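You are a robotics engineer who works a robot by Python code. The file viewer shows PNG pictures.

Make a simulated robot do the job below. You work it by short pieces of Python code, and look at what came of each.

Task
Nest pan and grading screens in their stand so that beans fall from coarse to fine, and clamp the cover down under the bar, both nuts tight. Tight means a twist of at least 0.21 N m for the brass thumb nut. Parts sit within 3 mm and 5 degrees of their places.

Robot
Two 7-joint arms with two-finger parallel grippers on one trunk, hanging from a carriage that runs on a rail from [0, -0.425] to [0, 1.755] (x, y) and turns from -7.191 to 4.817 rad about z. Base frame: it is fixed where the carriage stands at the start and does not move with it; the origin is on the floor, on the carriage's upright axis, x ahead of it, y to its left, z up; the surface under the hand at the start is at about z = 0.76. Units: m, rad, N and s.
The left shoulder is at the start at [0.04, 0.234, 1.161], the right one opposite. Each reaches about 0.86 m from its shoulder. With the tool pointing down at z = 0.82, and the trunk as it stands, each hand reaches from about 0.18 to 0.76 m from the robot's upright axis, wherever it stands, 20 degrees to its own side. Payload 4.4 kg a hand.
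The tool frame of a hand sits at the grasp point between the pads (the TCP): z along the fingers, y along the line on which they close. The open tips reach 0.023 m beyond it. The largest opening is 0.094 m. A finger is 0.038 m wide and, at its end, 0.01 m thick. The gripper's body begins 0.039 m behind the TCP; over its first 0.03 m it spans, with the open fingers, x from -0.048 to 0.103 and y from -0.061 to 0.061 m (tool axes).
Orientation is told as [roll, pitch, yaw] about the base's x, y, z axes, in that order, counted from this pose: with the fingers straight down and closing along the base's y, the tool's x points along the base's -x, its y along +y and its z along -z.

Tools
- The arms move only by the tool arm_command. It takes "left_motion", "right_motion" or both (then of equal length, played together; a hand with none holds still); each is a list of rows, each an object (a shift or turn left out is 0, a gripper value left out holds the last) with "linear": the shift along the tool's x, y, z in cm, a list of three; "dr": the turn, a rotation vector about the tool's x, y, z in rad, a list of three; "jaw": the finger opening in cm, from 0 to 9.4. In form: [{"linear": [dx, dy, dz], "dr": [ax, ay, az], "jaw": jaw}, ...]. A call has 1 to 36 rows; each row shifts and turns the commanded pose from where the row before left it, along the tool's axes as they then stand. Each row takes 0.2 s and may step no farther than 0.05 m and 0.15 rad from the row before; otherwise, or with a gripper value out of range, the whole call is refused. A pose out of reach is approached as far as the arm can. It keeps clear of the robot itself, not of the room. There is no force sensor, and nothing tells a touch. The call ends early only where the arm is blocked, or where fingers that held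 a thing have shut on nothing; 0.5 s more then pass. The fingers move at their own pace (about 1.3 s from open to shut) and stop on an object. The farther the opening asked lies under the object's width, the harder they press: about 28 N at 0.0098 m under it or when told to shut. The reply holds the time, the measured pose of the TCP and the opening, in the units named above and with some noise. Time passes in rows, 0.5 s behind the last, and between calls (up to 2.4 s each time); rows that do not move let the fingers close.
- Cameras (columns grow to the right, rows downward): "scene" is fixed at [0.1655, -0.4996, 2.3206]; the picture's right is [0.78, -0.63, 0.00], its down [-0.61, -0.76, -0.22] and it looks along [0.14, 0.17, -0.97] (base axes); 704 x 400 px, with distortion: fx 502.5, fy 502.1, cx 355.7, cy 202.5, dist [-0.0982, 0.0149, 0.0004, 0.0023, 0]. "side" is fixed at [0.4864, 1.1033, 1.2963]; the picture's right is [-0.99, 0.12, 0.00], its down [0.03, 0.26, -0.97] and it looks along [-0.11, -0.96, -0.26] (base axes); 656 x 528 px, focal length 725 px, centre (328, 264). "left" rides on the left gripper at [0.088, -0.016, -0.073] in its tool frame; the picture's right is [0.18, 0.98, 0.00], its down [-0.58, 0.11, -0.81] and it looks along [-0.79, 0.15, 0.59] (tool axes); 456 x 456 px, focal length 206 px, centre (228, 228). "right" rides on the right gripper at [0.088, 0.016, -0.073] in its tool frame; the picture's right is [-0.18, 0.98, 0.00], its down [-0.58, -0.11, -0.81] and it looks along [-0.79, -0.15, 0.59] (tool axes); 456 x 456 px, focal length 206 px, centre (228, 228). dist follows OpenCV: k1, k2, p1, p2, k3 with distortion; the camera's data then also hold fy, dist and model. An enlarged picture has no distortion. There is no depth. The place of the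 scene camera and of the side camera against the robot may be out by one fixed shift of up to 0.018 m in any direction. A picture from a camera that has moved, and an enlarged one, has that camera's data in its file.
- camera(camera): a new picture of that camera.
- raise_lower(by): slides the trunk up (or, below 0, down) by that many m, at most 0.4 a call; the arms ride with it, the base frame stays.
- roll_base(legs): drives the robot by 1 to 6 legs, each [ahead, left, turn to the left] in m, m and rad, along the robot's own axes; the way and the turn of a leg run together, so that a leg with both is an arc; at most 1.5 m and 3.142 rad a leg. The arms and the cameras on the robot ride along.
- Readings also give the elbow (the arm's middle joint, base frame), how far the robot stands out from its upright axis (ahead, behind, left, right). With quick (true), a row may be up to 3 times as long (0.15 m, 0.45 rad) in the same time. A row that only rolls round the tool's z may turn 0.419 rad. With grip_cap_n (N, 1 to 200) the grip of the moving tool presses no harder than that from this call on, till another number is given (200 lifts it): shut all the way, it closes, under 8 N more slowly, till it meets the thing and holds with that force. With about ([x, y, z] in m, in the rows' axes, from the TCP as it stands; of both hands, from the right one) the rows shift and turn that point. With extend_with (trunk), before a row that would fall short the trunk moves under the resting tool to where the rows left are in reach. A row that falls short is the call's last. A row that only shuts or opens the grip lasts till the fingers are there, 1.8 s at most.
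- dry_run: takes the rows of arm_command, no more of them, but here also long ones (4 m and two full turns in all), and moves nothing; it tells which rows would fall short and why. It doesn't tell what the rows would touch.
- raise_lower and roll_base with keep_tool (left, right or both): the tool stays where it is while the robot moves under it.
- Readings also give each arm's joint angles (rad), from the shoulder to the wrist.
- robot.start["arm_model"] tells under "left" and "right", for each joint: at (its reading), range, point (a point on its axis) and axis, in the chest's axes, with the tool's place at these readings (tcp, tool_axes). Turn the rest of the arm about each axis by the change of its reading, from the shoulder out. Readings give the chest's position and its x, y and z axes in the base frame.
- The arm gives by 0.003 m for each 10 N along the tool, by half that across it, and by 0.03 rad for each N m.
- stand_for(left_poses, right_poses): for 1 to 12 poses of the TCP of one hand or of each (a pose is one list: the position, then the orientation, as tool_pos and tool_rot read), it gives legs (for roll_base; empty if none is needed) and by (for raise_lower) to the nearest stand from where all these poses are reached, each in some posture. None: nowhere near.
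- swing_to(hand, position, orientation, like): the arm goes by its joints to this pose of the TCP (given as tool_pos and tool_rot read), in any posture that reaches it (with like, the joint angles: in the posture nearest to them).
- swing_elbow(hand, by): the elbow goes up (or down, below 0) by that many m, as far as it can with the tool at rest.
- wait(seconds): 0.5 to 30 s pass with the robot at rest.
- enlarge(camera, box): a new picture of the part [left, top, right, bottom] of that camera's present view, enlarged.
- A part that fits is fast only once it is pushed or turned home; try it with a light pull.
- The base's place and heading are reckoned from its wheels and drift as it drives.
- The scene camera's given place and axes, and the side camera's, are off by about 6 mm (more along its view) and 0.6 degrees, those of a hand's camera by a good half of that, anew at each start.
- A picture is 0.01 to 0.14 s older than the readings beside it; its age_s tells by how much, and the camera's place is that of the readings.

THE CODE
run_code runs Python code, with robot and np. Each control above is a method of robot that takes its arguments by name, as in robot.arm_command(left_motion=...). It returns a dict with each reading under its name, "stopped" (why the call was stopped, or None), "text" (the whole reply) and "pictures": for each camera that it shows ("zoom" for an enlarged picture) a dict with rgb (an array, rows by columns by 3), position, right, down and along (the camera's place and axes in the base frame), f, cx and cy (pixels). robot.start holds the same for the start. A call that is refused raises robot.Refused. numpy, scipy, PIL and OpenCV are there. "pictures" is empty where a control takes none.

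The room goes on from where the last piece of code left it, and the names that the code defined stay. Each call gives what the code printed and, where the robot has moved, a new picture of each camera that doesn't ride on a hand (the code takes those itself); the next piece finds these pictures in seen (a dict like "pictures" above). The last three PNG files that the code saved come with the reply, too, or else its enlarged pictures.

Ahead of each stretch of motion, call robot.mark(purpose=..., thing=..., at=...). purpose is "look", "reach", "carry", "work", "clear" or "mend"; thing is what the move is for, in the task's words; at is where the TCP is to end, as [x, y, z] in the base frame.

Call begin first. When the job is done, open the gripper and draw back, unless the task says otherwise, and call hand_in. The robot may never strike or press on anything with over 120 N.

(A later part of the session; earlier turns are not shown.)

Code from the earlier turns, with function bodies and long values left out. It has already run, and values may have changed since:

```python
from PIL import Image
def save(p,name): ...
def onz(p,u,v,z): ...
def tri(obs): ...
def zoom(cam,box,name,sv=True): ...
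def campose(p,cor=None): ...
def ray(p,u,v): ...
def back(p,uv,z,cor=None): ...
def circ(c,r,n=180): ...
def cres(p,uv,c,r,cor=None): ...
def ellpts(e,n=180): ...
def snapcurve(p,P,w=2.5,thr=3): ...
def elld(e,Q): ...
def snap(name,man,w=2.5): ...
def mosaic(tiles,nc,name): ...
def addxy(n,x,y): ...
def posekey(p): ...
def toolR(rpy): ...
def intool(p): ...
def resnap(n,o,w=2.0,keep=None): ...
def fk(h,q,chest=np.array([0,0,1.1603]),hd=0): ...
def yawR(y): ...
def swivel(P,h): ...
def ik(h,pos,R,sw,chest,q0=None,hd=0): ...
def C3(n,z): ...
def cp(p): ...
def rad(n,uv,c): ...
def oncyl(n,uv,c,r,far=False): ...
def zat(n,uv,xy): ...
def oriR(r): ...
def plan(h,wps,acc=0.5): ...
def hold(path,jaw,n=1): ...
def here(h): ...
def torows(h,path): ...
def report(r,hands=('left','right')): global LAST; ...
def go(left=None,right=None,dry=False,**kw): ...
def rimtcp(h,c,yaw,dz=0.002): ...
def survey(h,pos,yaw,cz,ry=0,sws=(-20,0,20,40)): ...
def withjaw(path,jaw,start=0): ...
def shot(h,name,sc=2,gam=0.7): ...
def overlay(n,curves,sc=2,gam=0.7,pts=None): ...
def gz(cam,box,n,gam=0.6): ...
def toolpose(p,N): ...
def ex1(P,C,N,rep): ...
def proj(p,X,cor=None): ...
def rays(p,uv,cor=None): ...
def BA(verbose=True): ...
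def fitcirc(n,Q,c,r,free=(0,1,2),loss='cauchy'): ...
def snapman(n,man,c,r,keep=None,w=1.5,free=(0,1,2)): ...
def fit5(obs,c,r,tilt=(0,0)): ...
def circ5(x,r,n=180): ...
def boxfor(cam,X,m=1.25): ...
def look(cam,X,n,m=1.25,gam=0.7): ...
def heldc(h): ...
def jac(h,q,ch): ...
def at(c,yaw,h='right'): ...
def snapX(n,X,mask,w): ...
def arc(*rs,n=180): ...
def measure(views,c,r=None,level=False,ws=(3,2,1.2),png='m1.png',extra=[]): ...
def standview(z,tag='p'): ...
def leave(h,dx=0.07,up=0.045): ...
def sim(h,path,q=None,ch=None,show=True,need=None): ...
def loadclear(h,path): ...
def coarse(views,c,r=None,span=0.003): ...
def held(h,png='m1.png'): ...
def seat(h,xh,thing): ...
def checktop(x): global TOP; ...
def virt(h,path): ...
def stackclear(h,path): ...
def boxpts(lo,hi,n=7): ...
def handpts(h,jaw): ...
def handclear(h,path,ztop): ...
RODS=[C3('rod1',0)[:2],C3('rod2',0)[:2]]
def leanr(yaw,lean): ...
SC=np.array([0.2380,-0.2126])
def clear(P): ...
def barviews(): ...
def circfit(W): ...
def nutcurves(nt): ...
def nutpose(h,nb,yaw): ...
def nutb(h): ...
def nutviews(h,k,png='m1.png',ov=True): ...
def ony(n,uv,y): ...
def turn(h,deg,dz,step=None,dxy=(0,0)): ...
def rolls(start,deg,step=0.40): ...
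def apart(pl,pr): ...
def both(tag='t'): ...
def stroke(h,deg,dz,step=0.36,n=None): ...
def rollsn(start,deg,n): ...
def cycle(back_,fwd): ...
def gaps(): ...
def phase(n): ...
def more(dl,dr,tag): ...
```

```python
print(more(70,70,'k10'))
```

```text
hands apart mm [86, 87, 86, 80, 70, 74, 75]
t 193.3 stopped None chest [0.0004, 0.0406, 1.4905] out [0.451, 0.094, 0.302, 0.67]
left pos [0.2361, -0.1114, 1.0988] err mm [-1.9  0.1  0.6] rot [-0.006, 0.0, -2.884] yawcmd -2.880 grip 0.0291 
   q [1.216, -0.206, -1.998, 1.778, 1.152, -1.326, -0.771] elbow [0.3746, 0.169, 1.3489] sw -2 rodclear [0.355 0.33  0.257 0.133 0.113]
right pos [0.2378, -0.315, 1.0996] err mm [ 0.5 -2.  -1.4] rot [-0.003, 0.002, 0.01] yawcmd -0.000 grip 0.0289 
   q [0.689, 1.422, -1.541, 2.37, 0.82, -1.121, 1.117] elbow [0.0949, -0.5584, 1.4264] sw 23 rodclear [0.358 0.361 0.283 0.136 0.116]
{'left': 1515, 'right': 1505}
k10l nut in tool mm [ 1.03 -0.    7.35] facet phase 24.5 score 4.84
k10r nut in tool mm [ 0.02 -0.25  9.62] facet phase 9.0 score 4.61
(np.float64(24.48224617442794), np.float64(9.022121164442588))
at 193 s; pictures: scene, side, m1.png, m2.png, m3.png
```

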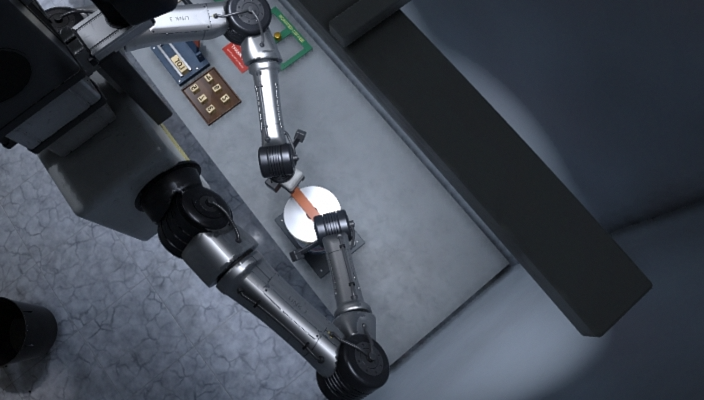

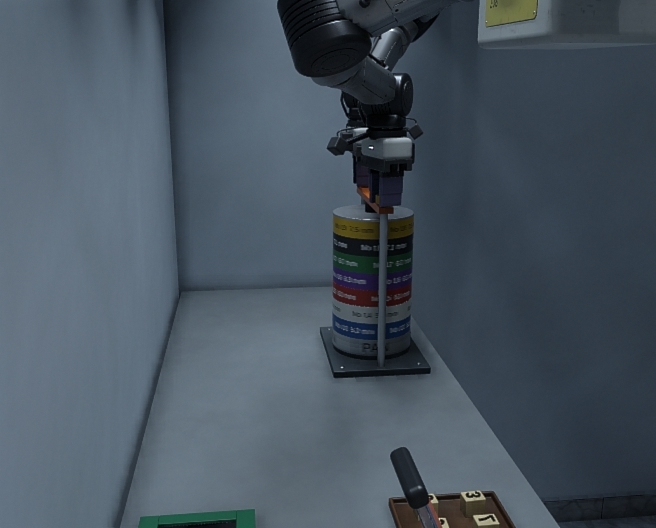

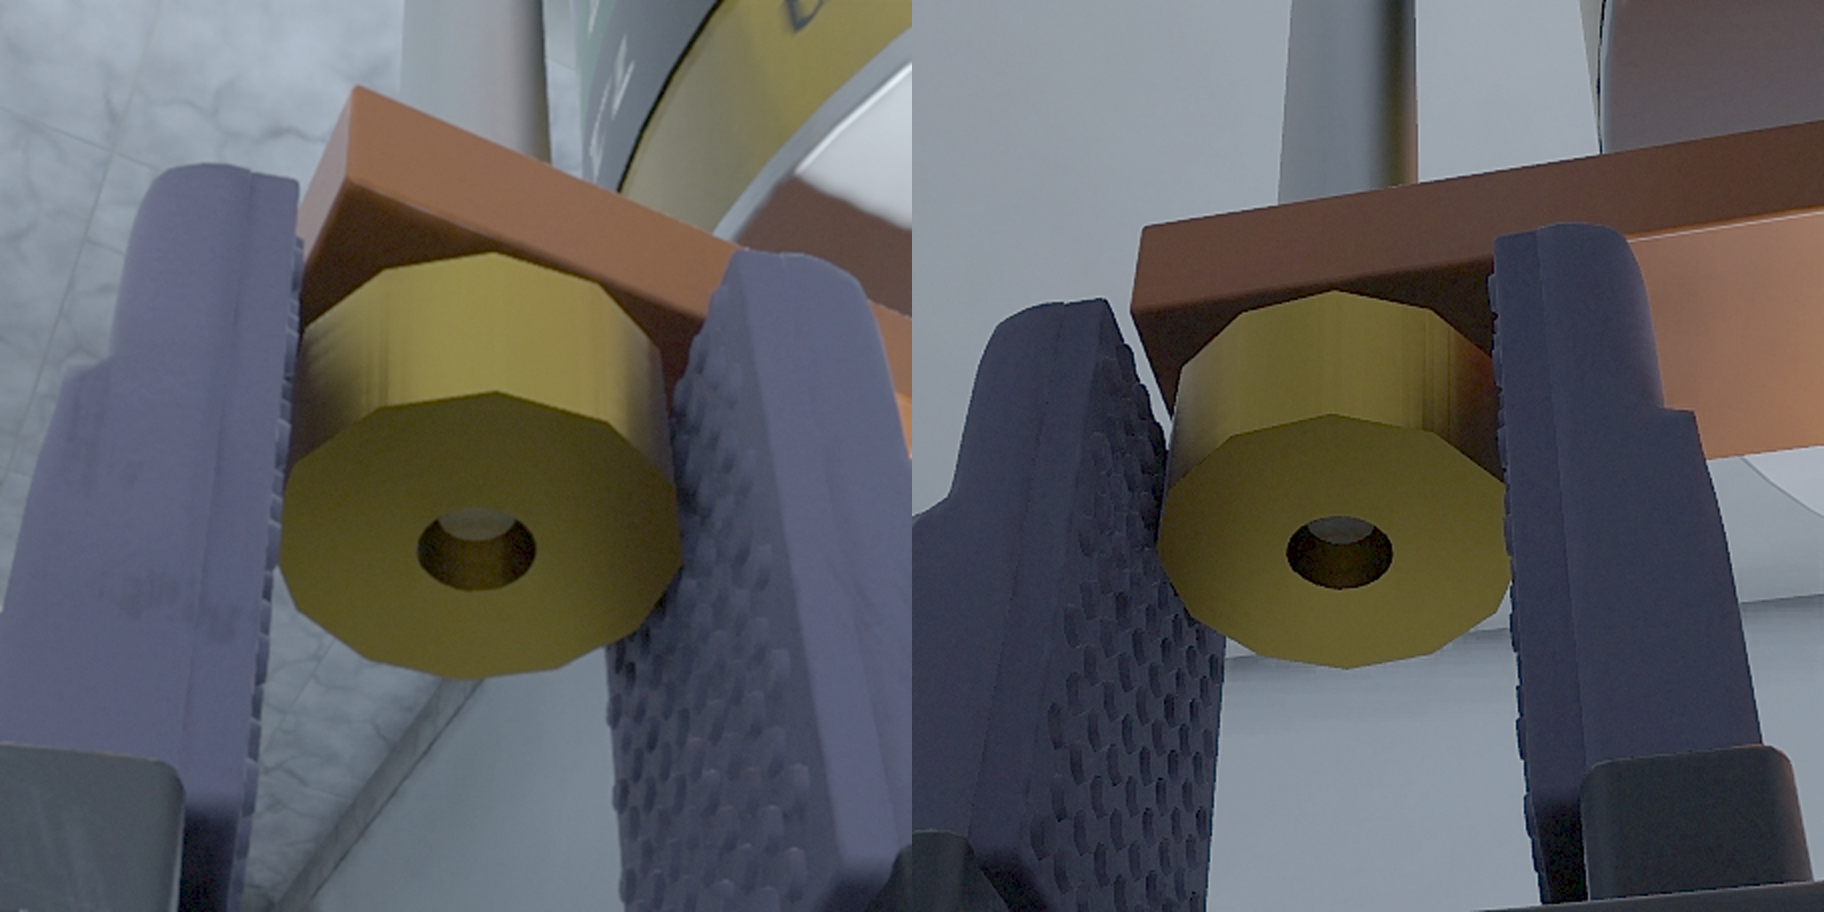

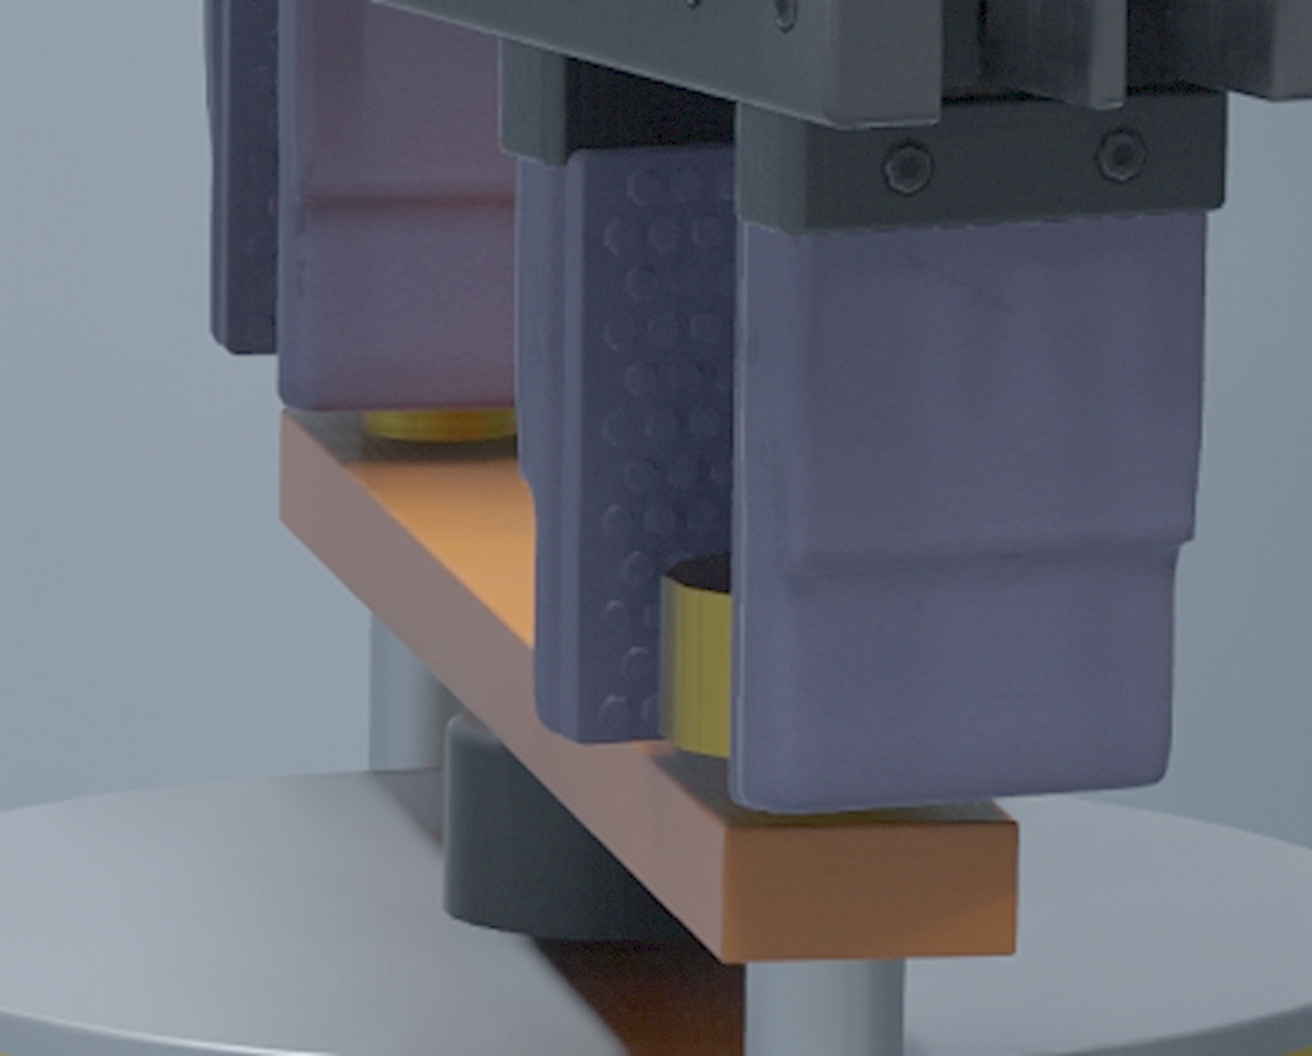

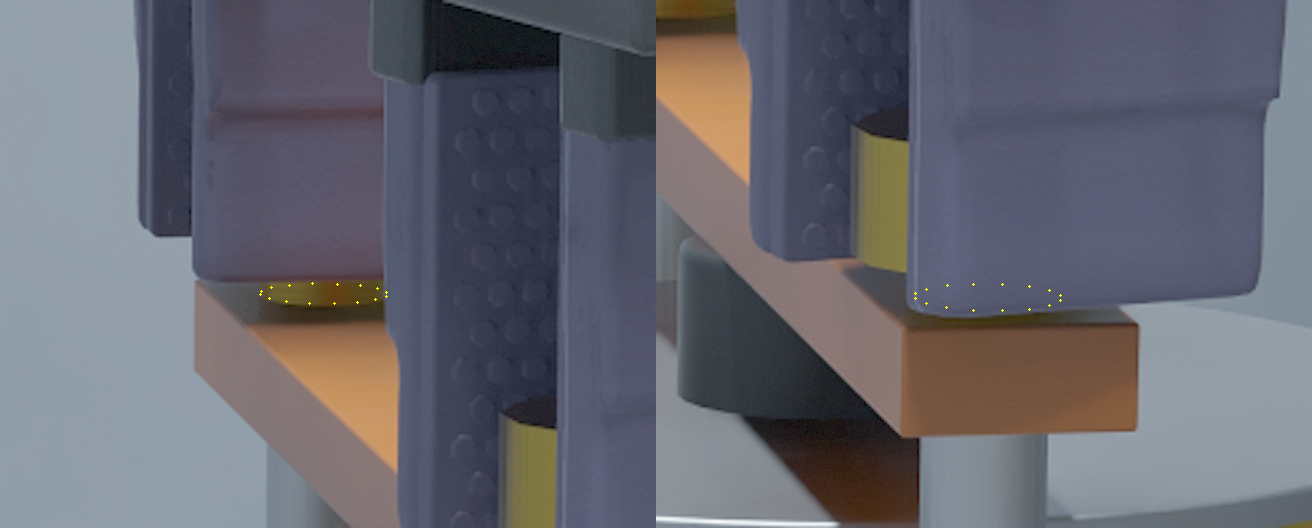

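```python
print(more(40,40,'k11'))
```

```text
hands apart mm [74, 75, 72, 64, 56]
t 194.7 stopped None chest [0.0002, 0.0404, 1.4925] out [0.453, 0.094, 0.303, 0.67]
left pos [0.2361, -0.1107, 1.0978] err mm [-1.9  0.8 -0.4] rot [-0.004, -0.002, 2.709] yawcmd -3.578 grip 0.0284 
   q [1.26, -0.225, -2.037, 1.778, 1.178, -1.274, -1.436] elbow [0.3782, 0.1619, 1.3677] sw 2 rodclear [0.363 0.338 0.265 0.134 0.114]
right pos [0.2374, -0.3151, 1.0994] err mm [ 0.1 -2.1 -1.6] rot [-0.008, 0.002, -0.696] yawcmd -0.698 grip 0.0294 
   q [0.693, 1.421, -1.548, 2.368, 0.822, -1.122, 1.82] elbow [0.0949, -0.5584, 1.4264] sw 23 rodclear [0.36  0.362 0.284 0.137 0.117]
{'left': 1555, 'right': 1545}
k11l nut in tool mm [-0.29 -0.06  7.2 ] facet phase 14.6 score 4.35
k11r nut in tool mm [-0.41 -0.19  9.51] facet phase 29.8 score 4.33
(np.float64(14.553790692793292), np.float64(29.81510885081461))
at 195 s; pictures: scene, side, m1.png, m2.png, m3.png
```

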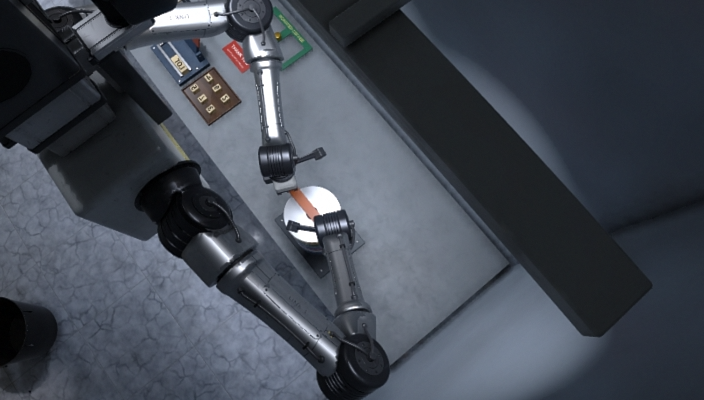

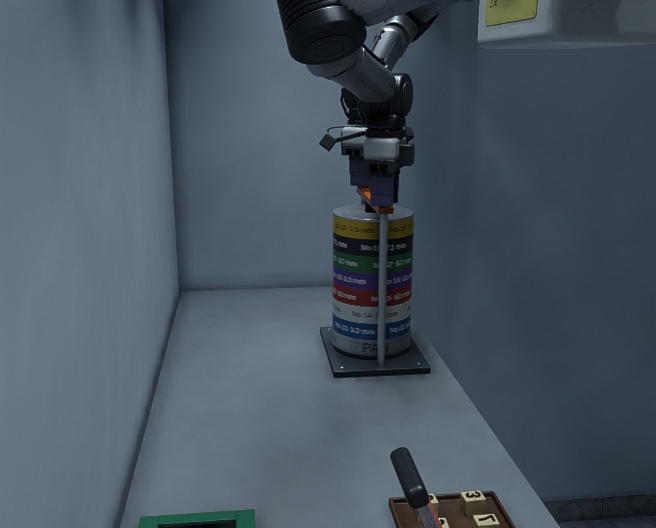

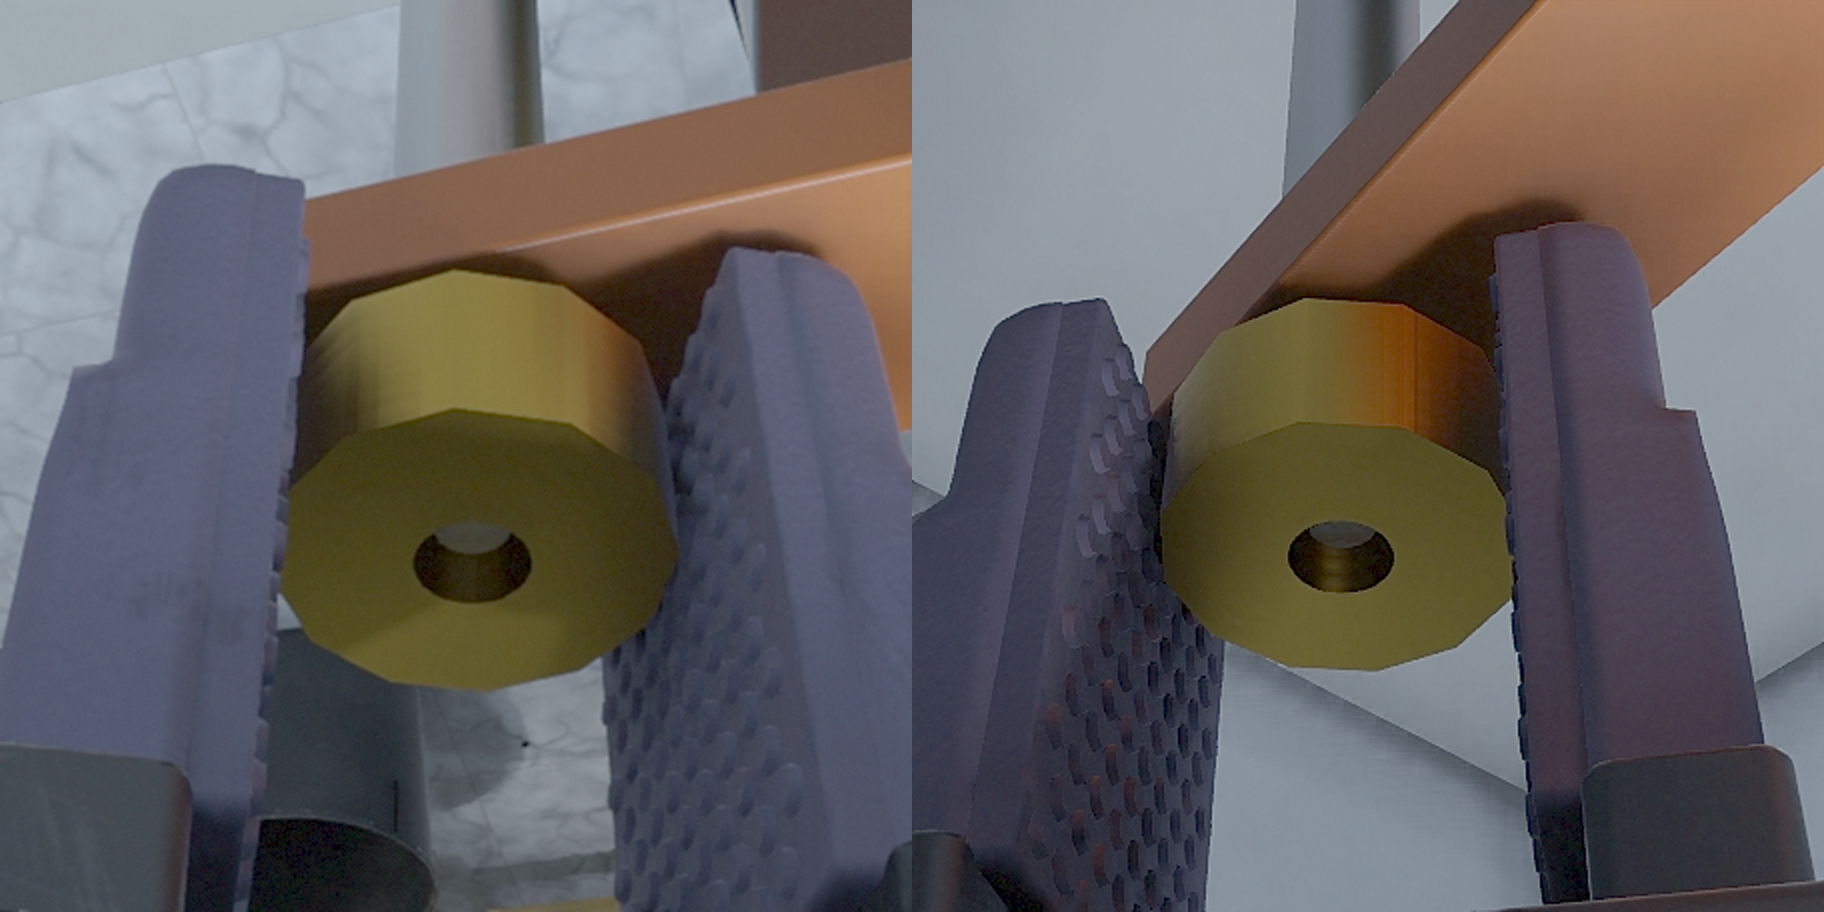

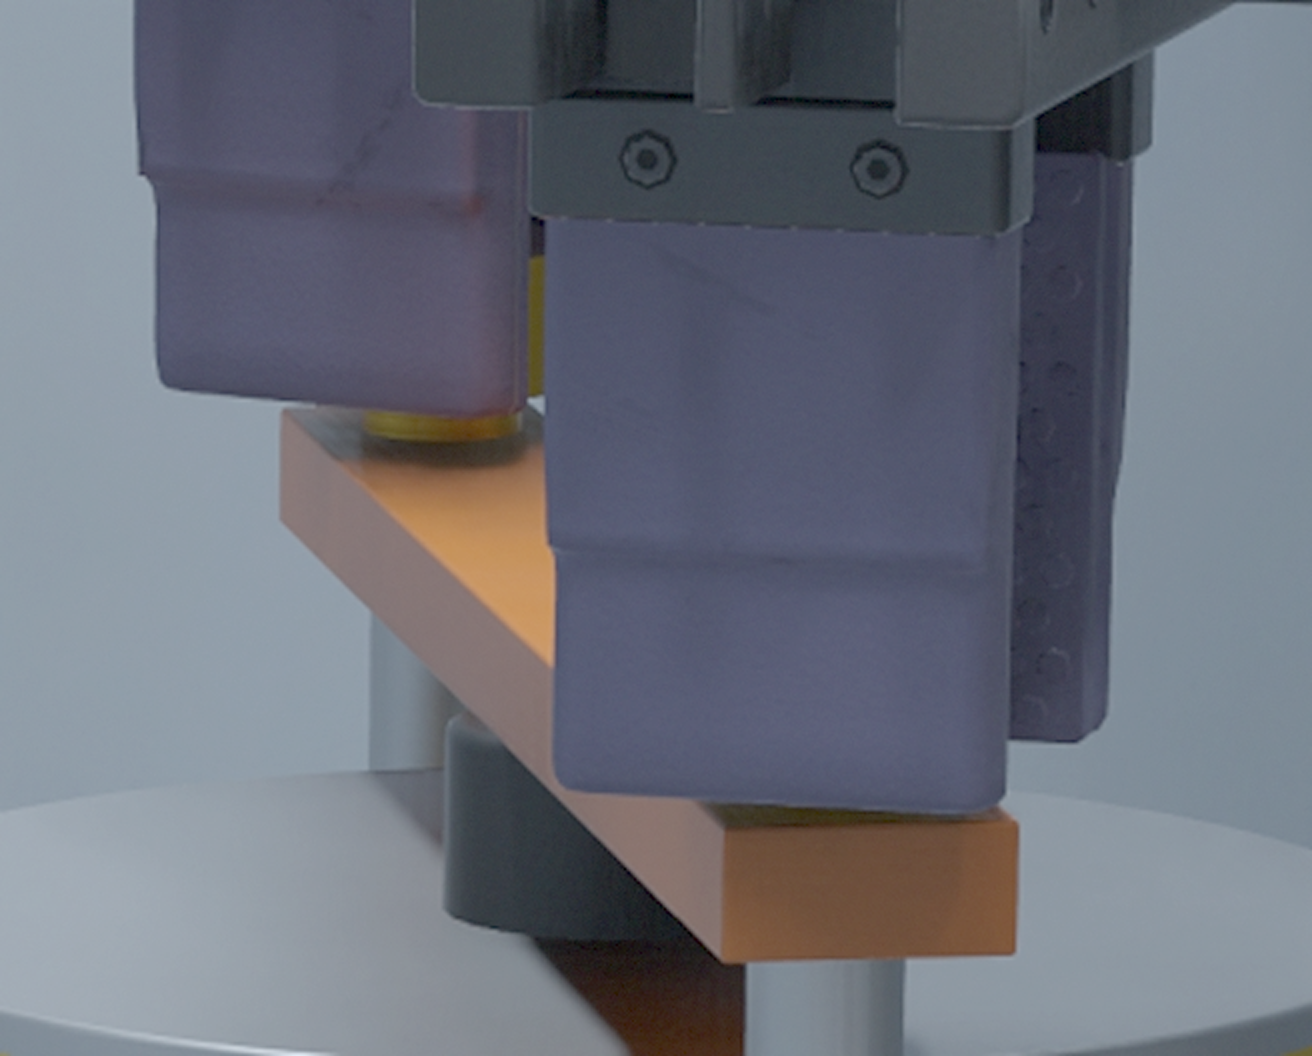

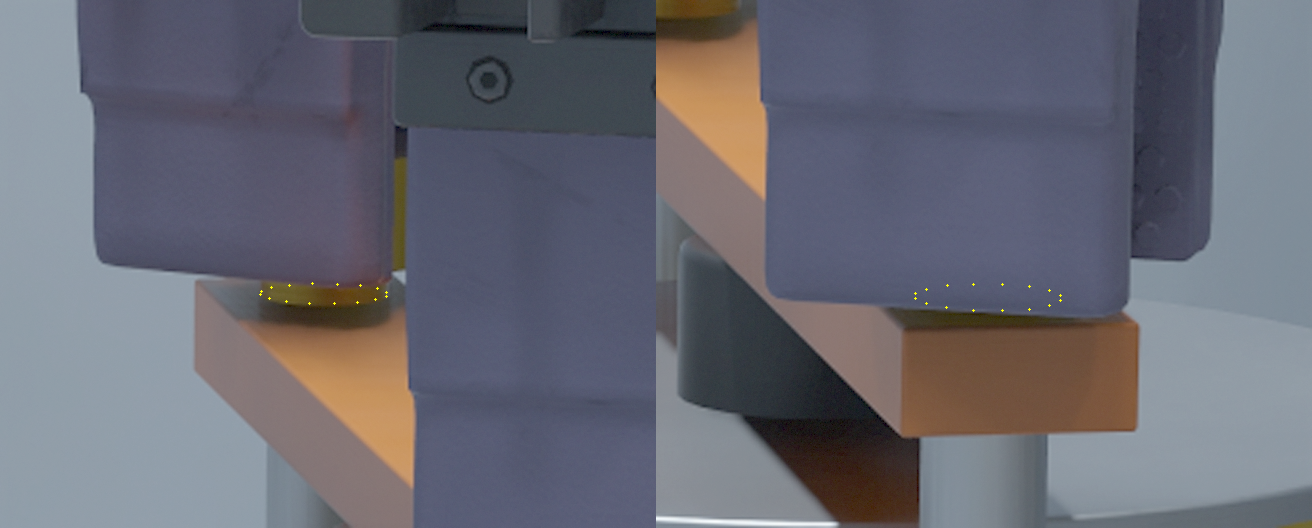

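```python
def retreat(h,wps):
    a=hold([here(h)],4.4)[1:]
    return a+[(p,r,4.4) for p,r,j in plan(h,wps)]
PL=retreat('left',[dict(d=[0,0,0.052],v=.15,b=.018),dict(p=[0.34,0.04,1.16])])
PR=retreat('right',[dict(d=[0,0,0.045],v=.15,b=.014),dict(p=[0.41,-0.34,1.15])])
sim('left',PL);sim('right',PR);apart(PL,PR);handclear('left',PL,1.072);handclear('right',PR,1.072)
print(np.array([p for p,r,j in PL]).round(4));print(np.array([p for p,r,j in PR]).round(4))
go(left=PL,right=PR,dry=True)
```

```text
SIM left n 10 end sw 12 elbow [0.407 0.337 1.442] minclear [0.362 0.337 0.264 0.133 0.113] min elbow y 0.164 q [ 1.47  0.24 -2.    2.06  1.26 -1.22 -1.69] lim [1.5  0.18 0.53 0.46 1.61 0.68 1.32]
SIM right n 10 end sw 5 elbow [ 0.168 -0.537  1.409] minclear [0.33  0.318 0.281 0.136 0.116] min elbow y -0.564 q [ 0.95  1.23 -1.37  1.99  1.22 -1.3   1.48] lim [1.84 1.09 1.02 0.07 1.64 0.71 1.17]
hands apart mm [56, 56, 56, 62, 79, 106, 140, 176, 201, 209]
hand to rods/stack mm [[14, 14, 22, 34, 35, 46, 77, 112, 136, 144], [3, 12, 35, 54, 57, 59, 86, 125, 127, 135]]
hand to rods/stack mm [[14, 14, 22, 32, 30, 45, 74, 108, 131, 139], [6, 14, 35, 50, 52, 52, 58, 92, 112, 117]]
[[ 0.238  -0.1115  1.0982]
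 [ 0.238  -0.1115  1.1067]
 [ 0.238  -0.1115  1.1302]
 [ 0.2425 -0.1049  1.1486]
 [ 0.2555 -0.0855  1.1518]
 [ 0.2765 -0.0543  1.1539]
 [ 0.2991 -0.0207  1.1561]
 [ 0.321   0.0118  1.1582]
 [ 0.3353  0.033   1.1595]
 [ 0.34    0.04    1.16  ]]
[[ 0.2373 -0.313   1.101 ]
 [ 0.2373 -0.313   1.109 ]
 [ 0.2373 -0.313   1.1305]
 [ 0.245  -0.3142  1.1452]
 [ 0.2664 -0.3175  1.1466]
 [ 0.3021 -0.3231  1.1475]
 [ 0.341  -0.3292  1.1484]
 [ 0.3783 -0.335   1.1493]
 [ 0.4021 -0.3388  1.1498]
 [ 0.41   -0.34    1.15  ]]
DRY 10 every row is in reach
at 195 s; pictures: scene, side
```

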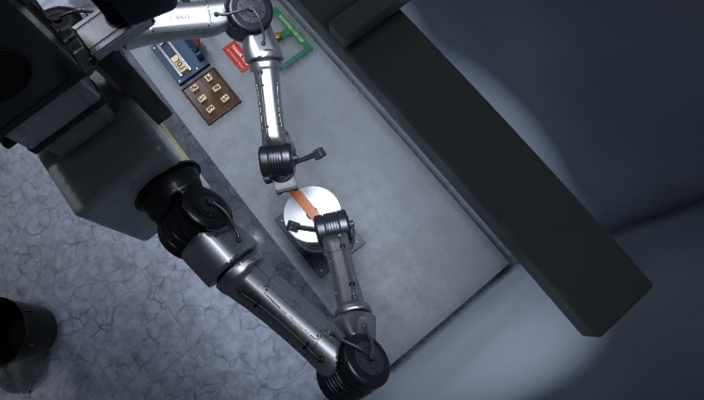

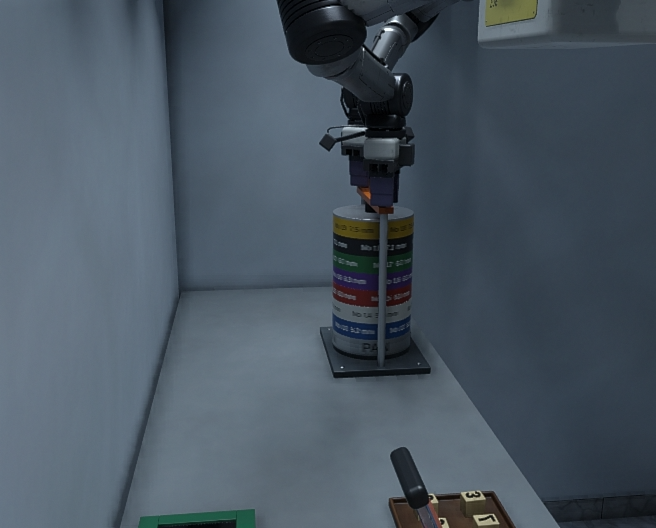

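```python
robot.mark(purpose='clear',thing='brass thumb nuts',at=[0.34,0.04,1.16])
r=go(left=PL,right=PR)
X=np.r_[circ(np.r_[SC,0.77],.12),circ(np.r_[SC,1.10],.11)]
look('side',X,'fs',1.0);look('scene',X,'ft',1.0)
Image.fromarray(overlay('fs',[],2,.5)).save('m1.png');Image.fromarray(overlay('ft',[],2,.7)).save('m2.png')
X=np.r_[circ(np.r_[RODS[0],1.055],.03),circ(np.r_[RODS[1],1.11],.03)]
look('side',X,'ns',1.0);Image.fromarray(overlay('ns',[],2,.5)).save('m3.png')
```

```text
t 197.6 stopped None chest [0.0004, 0.0404, 1.4921] out [0.478, 0.094, 0.37, 0.651]
left pos [0.3402, 0.0386, 1.1623] err mm [ 0.2 -1.4  2.3] rot [-0.002, -0.001, 2.701] yawcmd -3.578 grip 0.0441 
   q [1.468, 0.243, -1.988, 2.058, 1.262, -1.239, -1.693] elbow [0.4071, 0.3364, 1.4381] sw 11 rodclear [0.509 0.515 0.441 0.255 0.235]
right pos [0.4112, -0.34, 1.1514] err mm [1.2 0.  1.4] rot [0.001, 0.0, -0.696] yawcmd -0.698 grip 0.0441 
   q [0.963, 1.236, -1.379, 1.986, 1.232, -1.3, 1.471] elbow [0.1662, -0.5346, 1.409] sw 5 rodclear [0.33  0.32  0.282 0.239 0.222]
at 198 s; pictures: scene, side, m1.png, m2.png, m3.png
```

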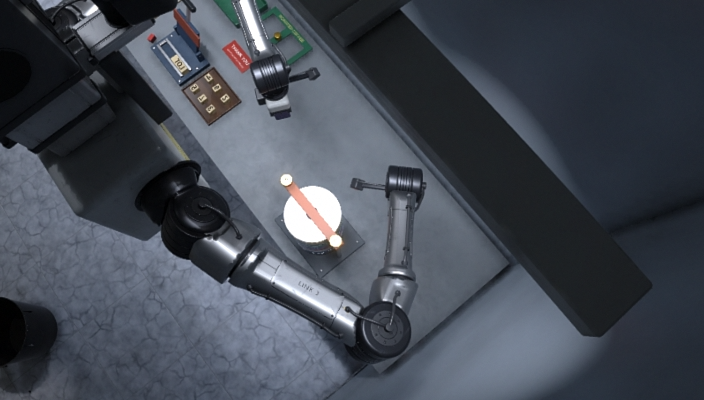

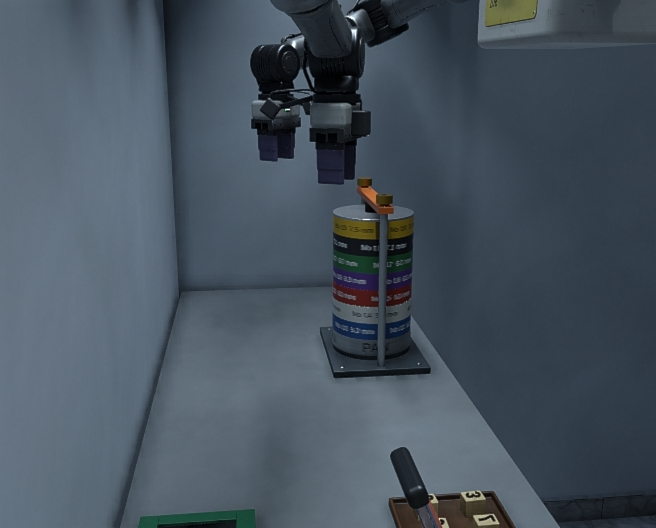

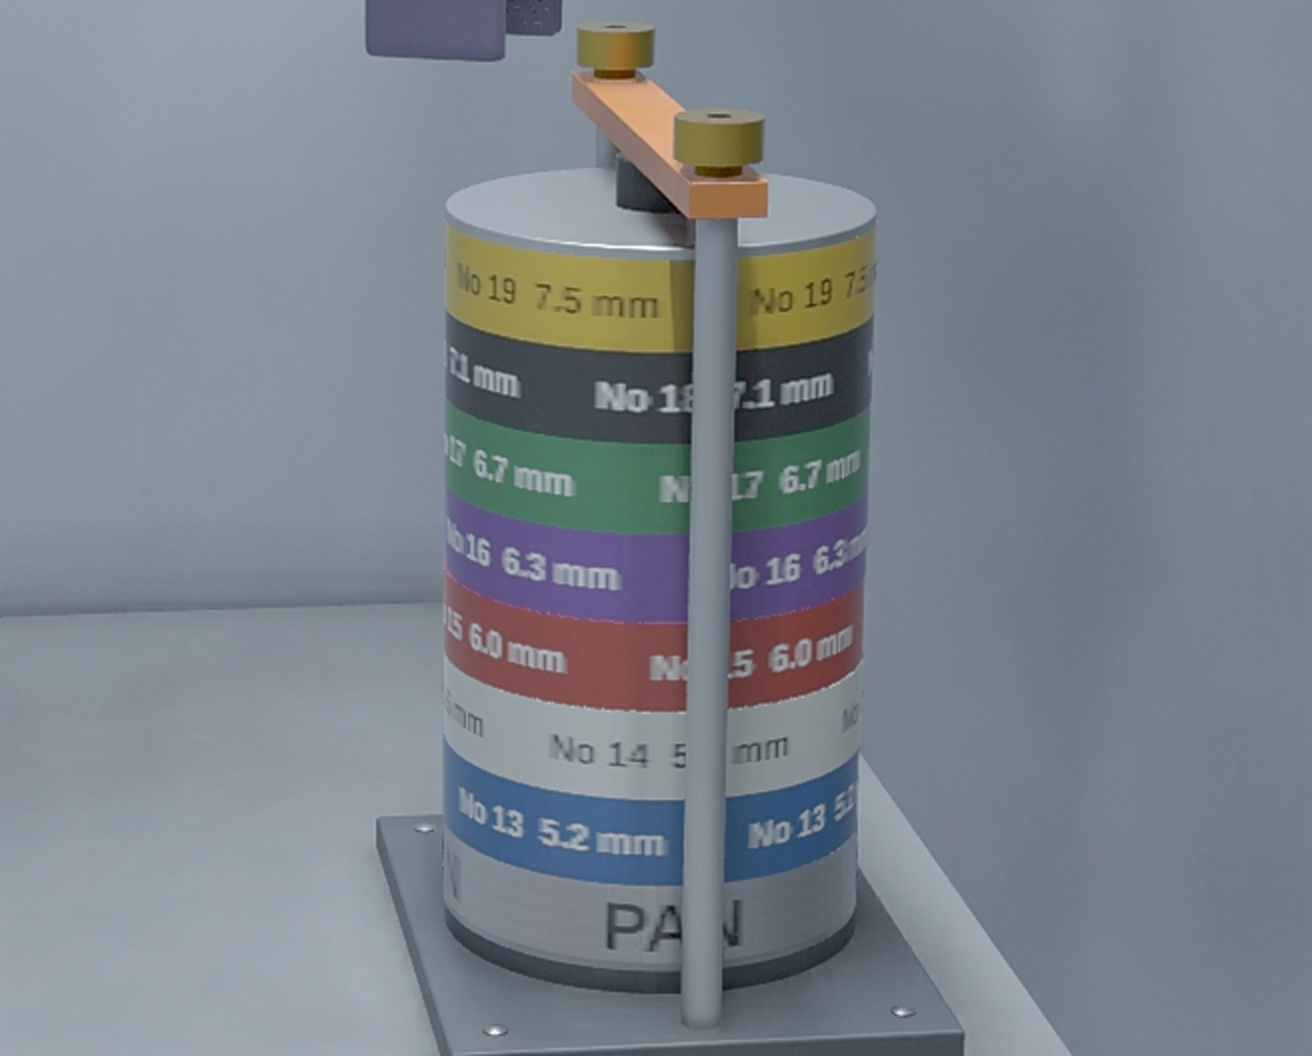

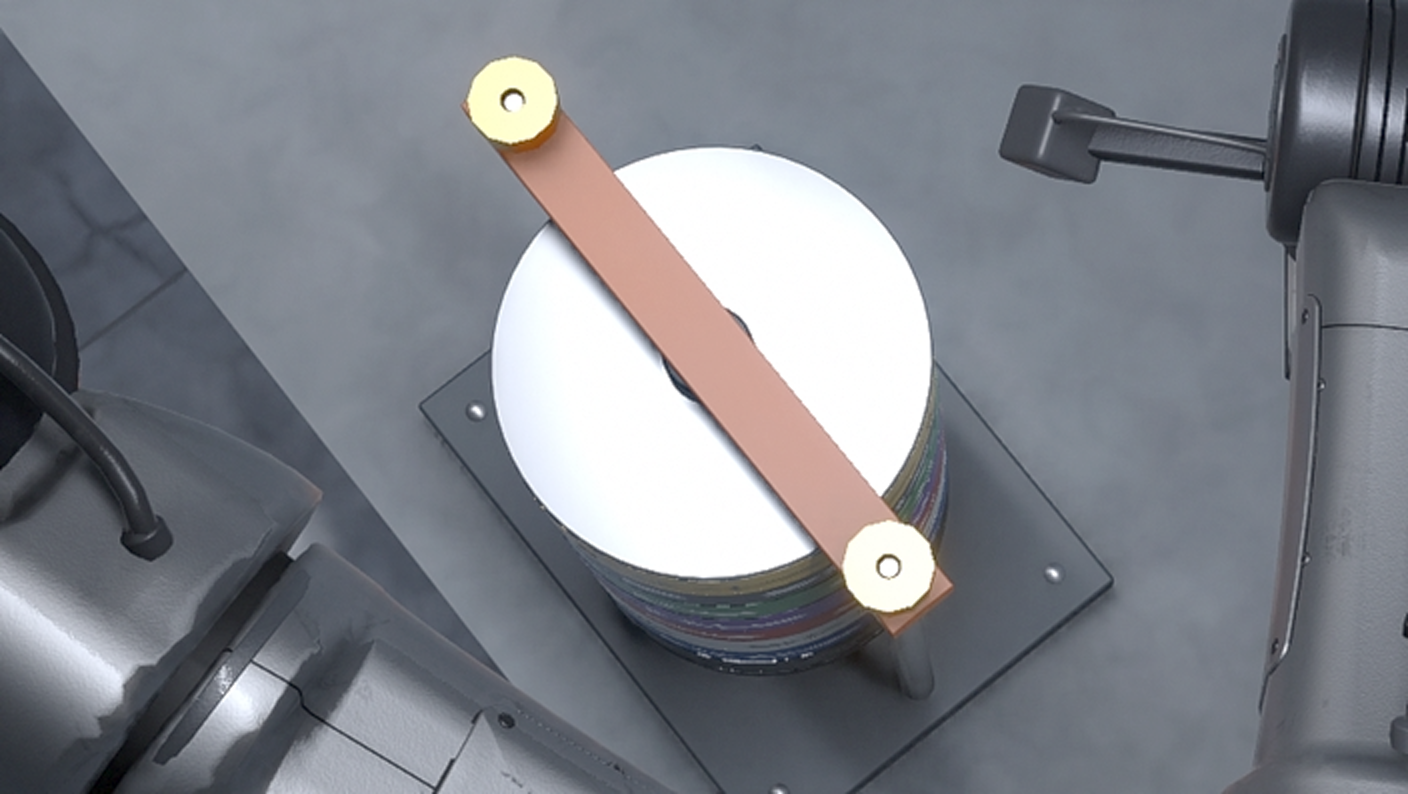

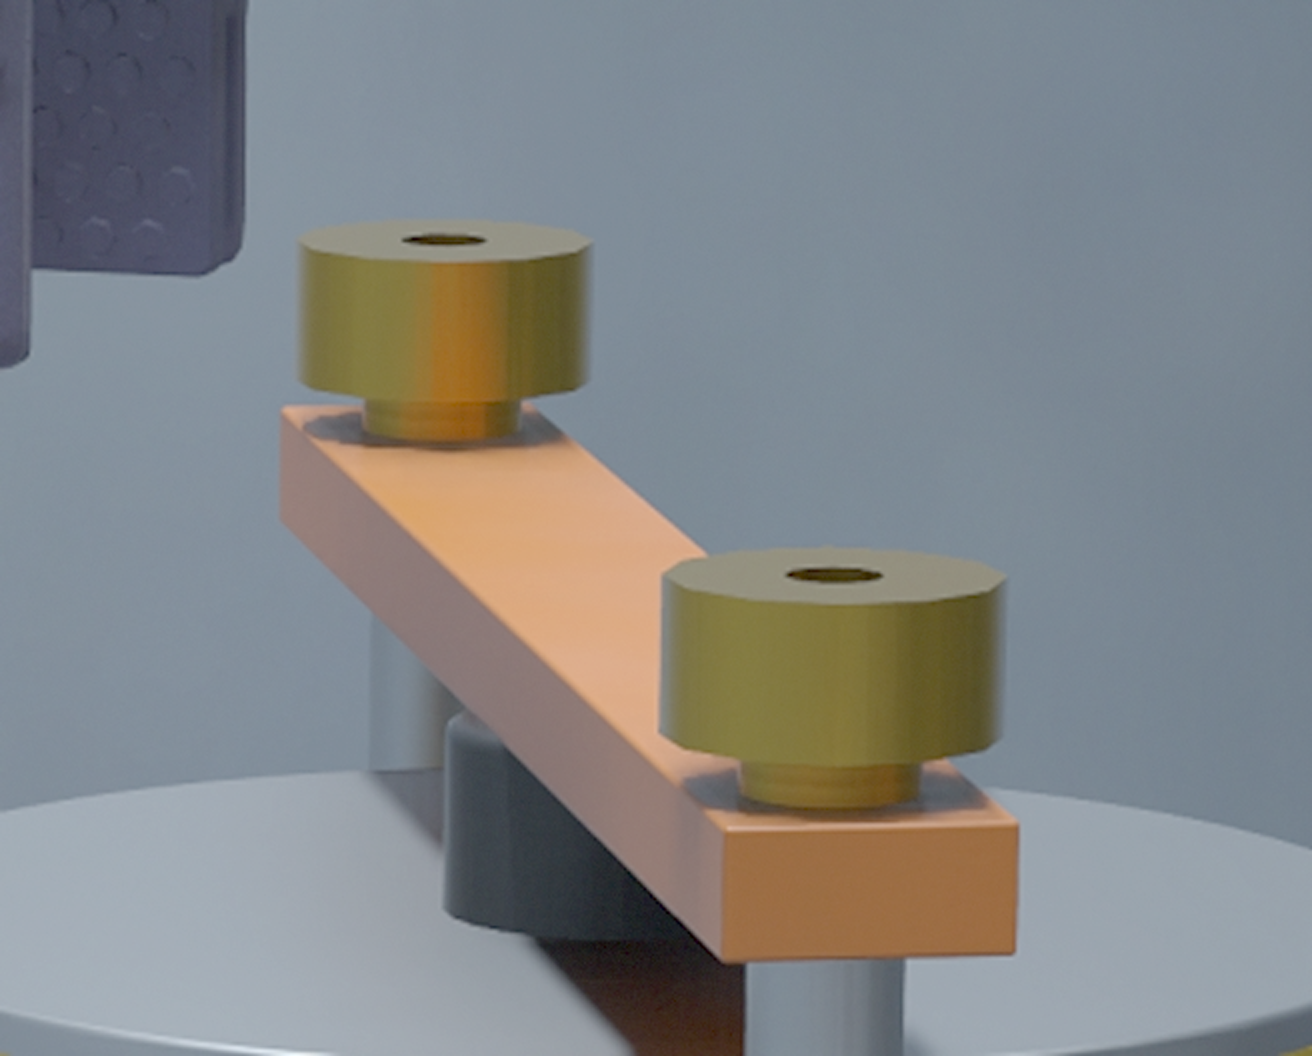

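Request:
hand_in()

```text
Handed in.
```

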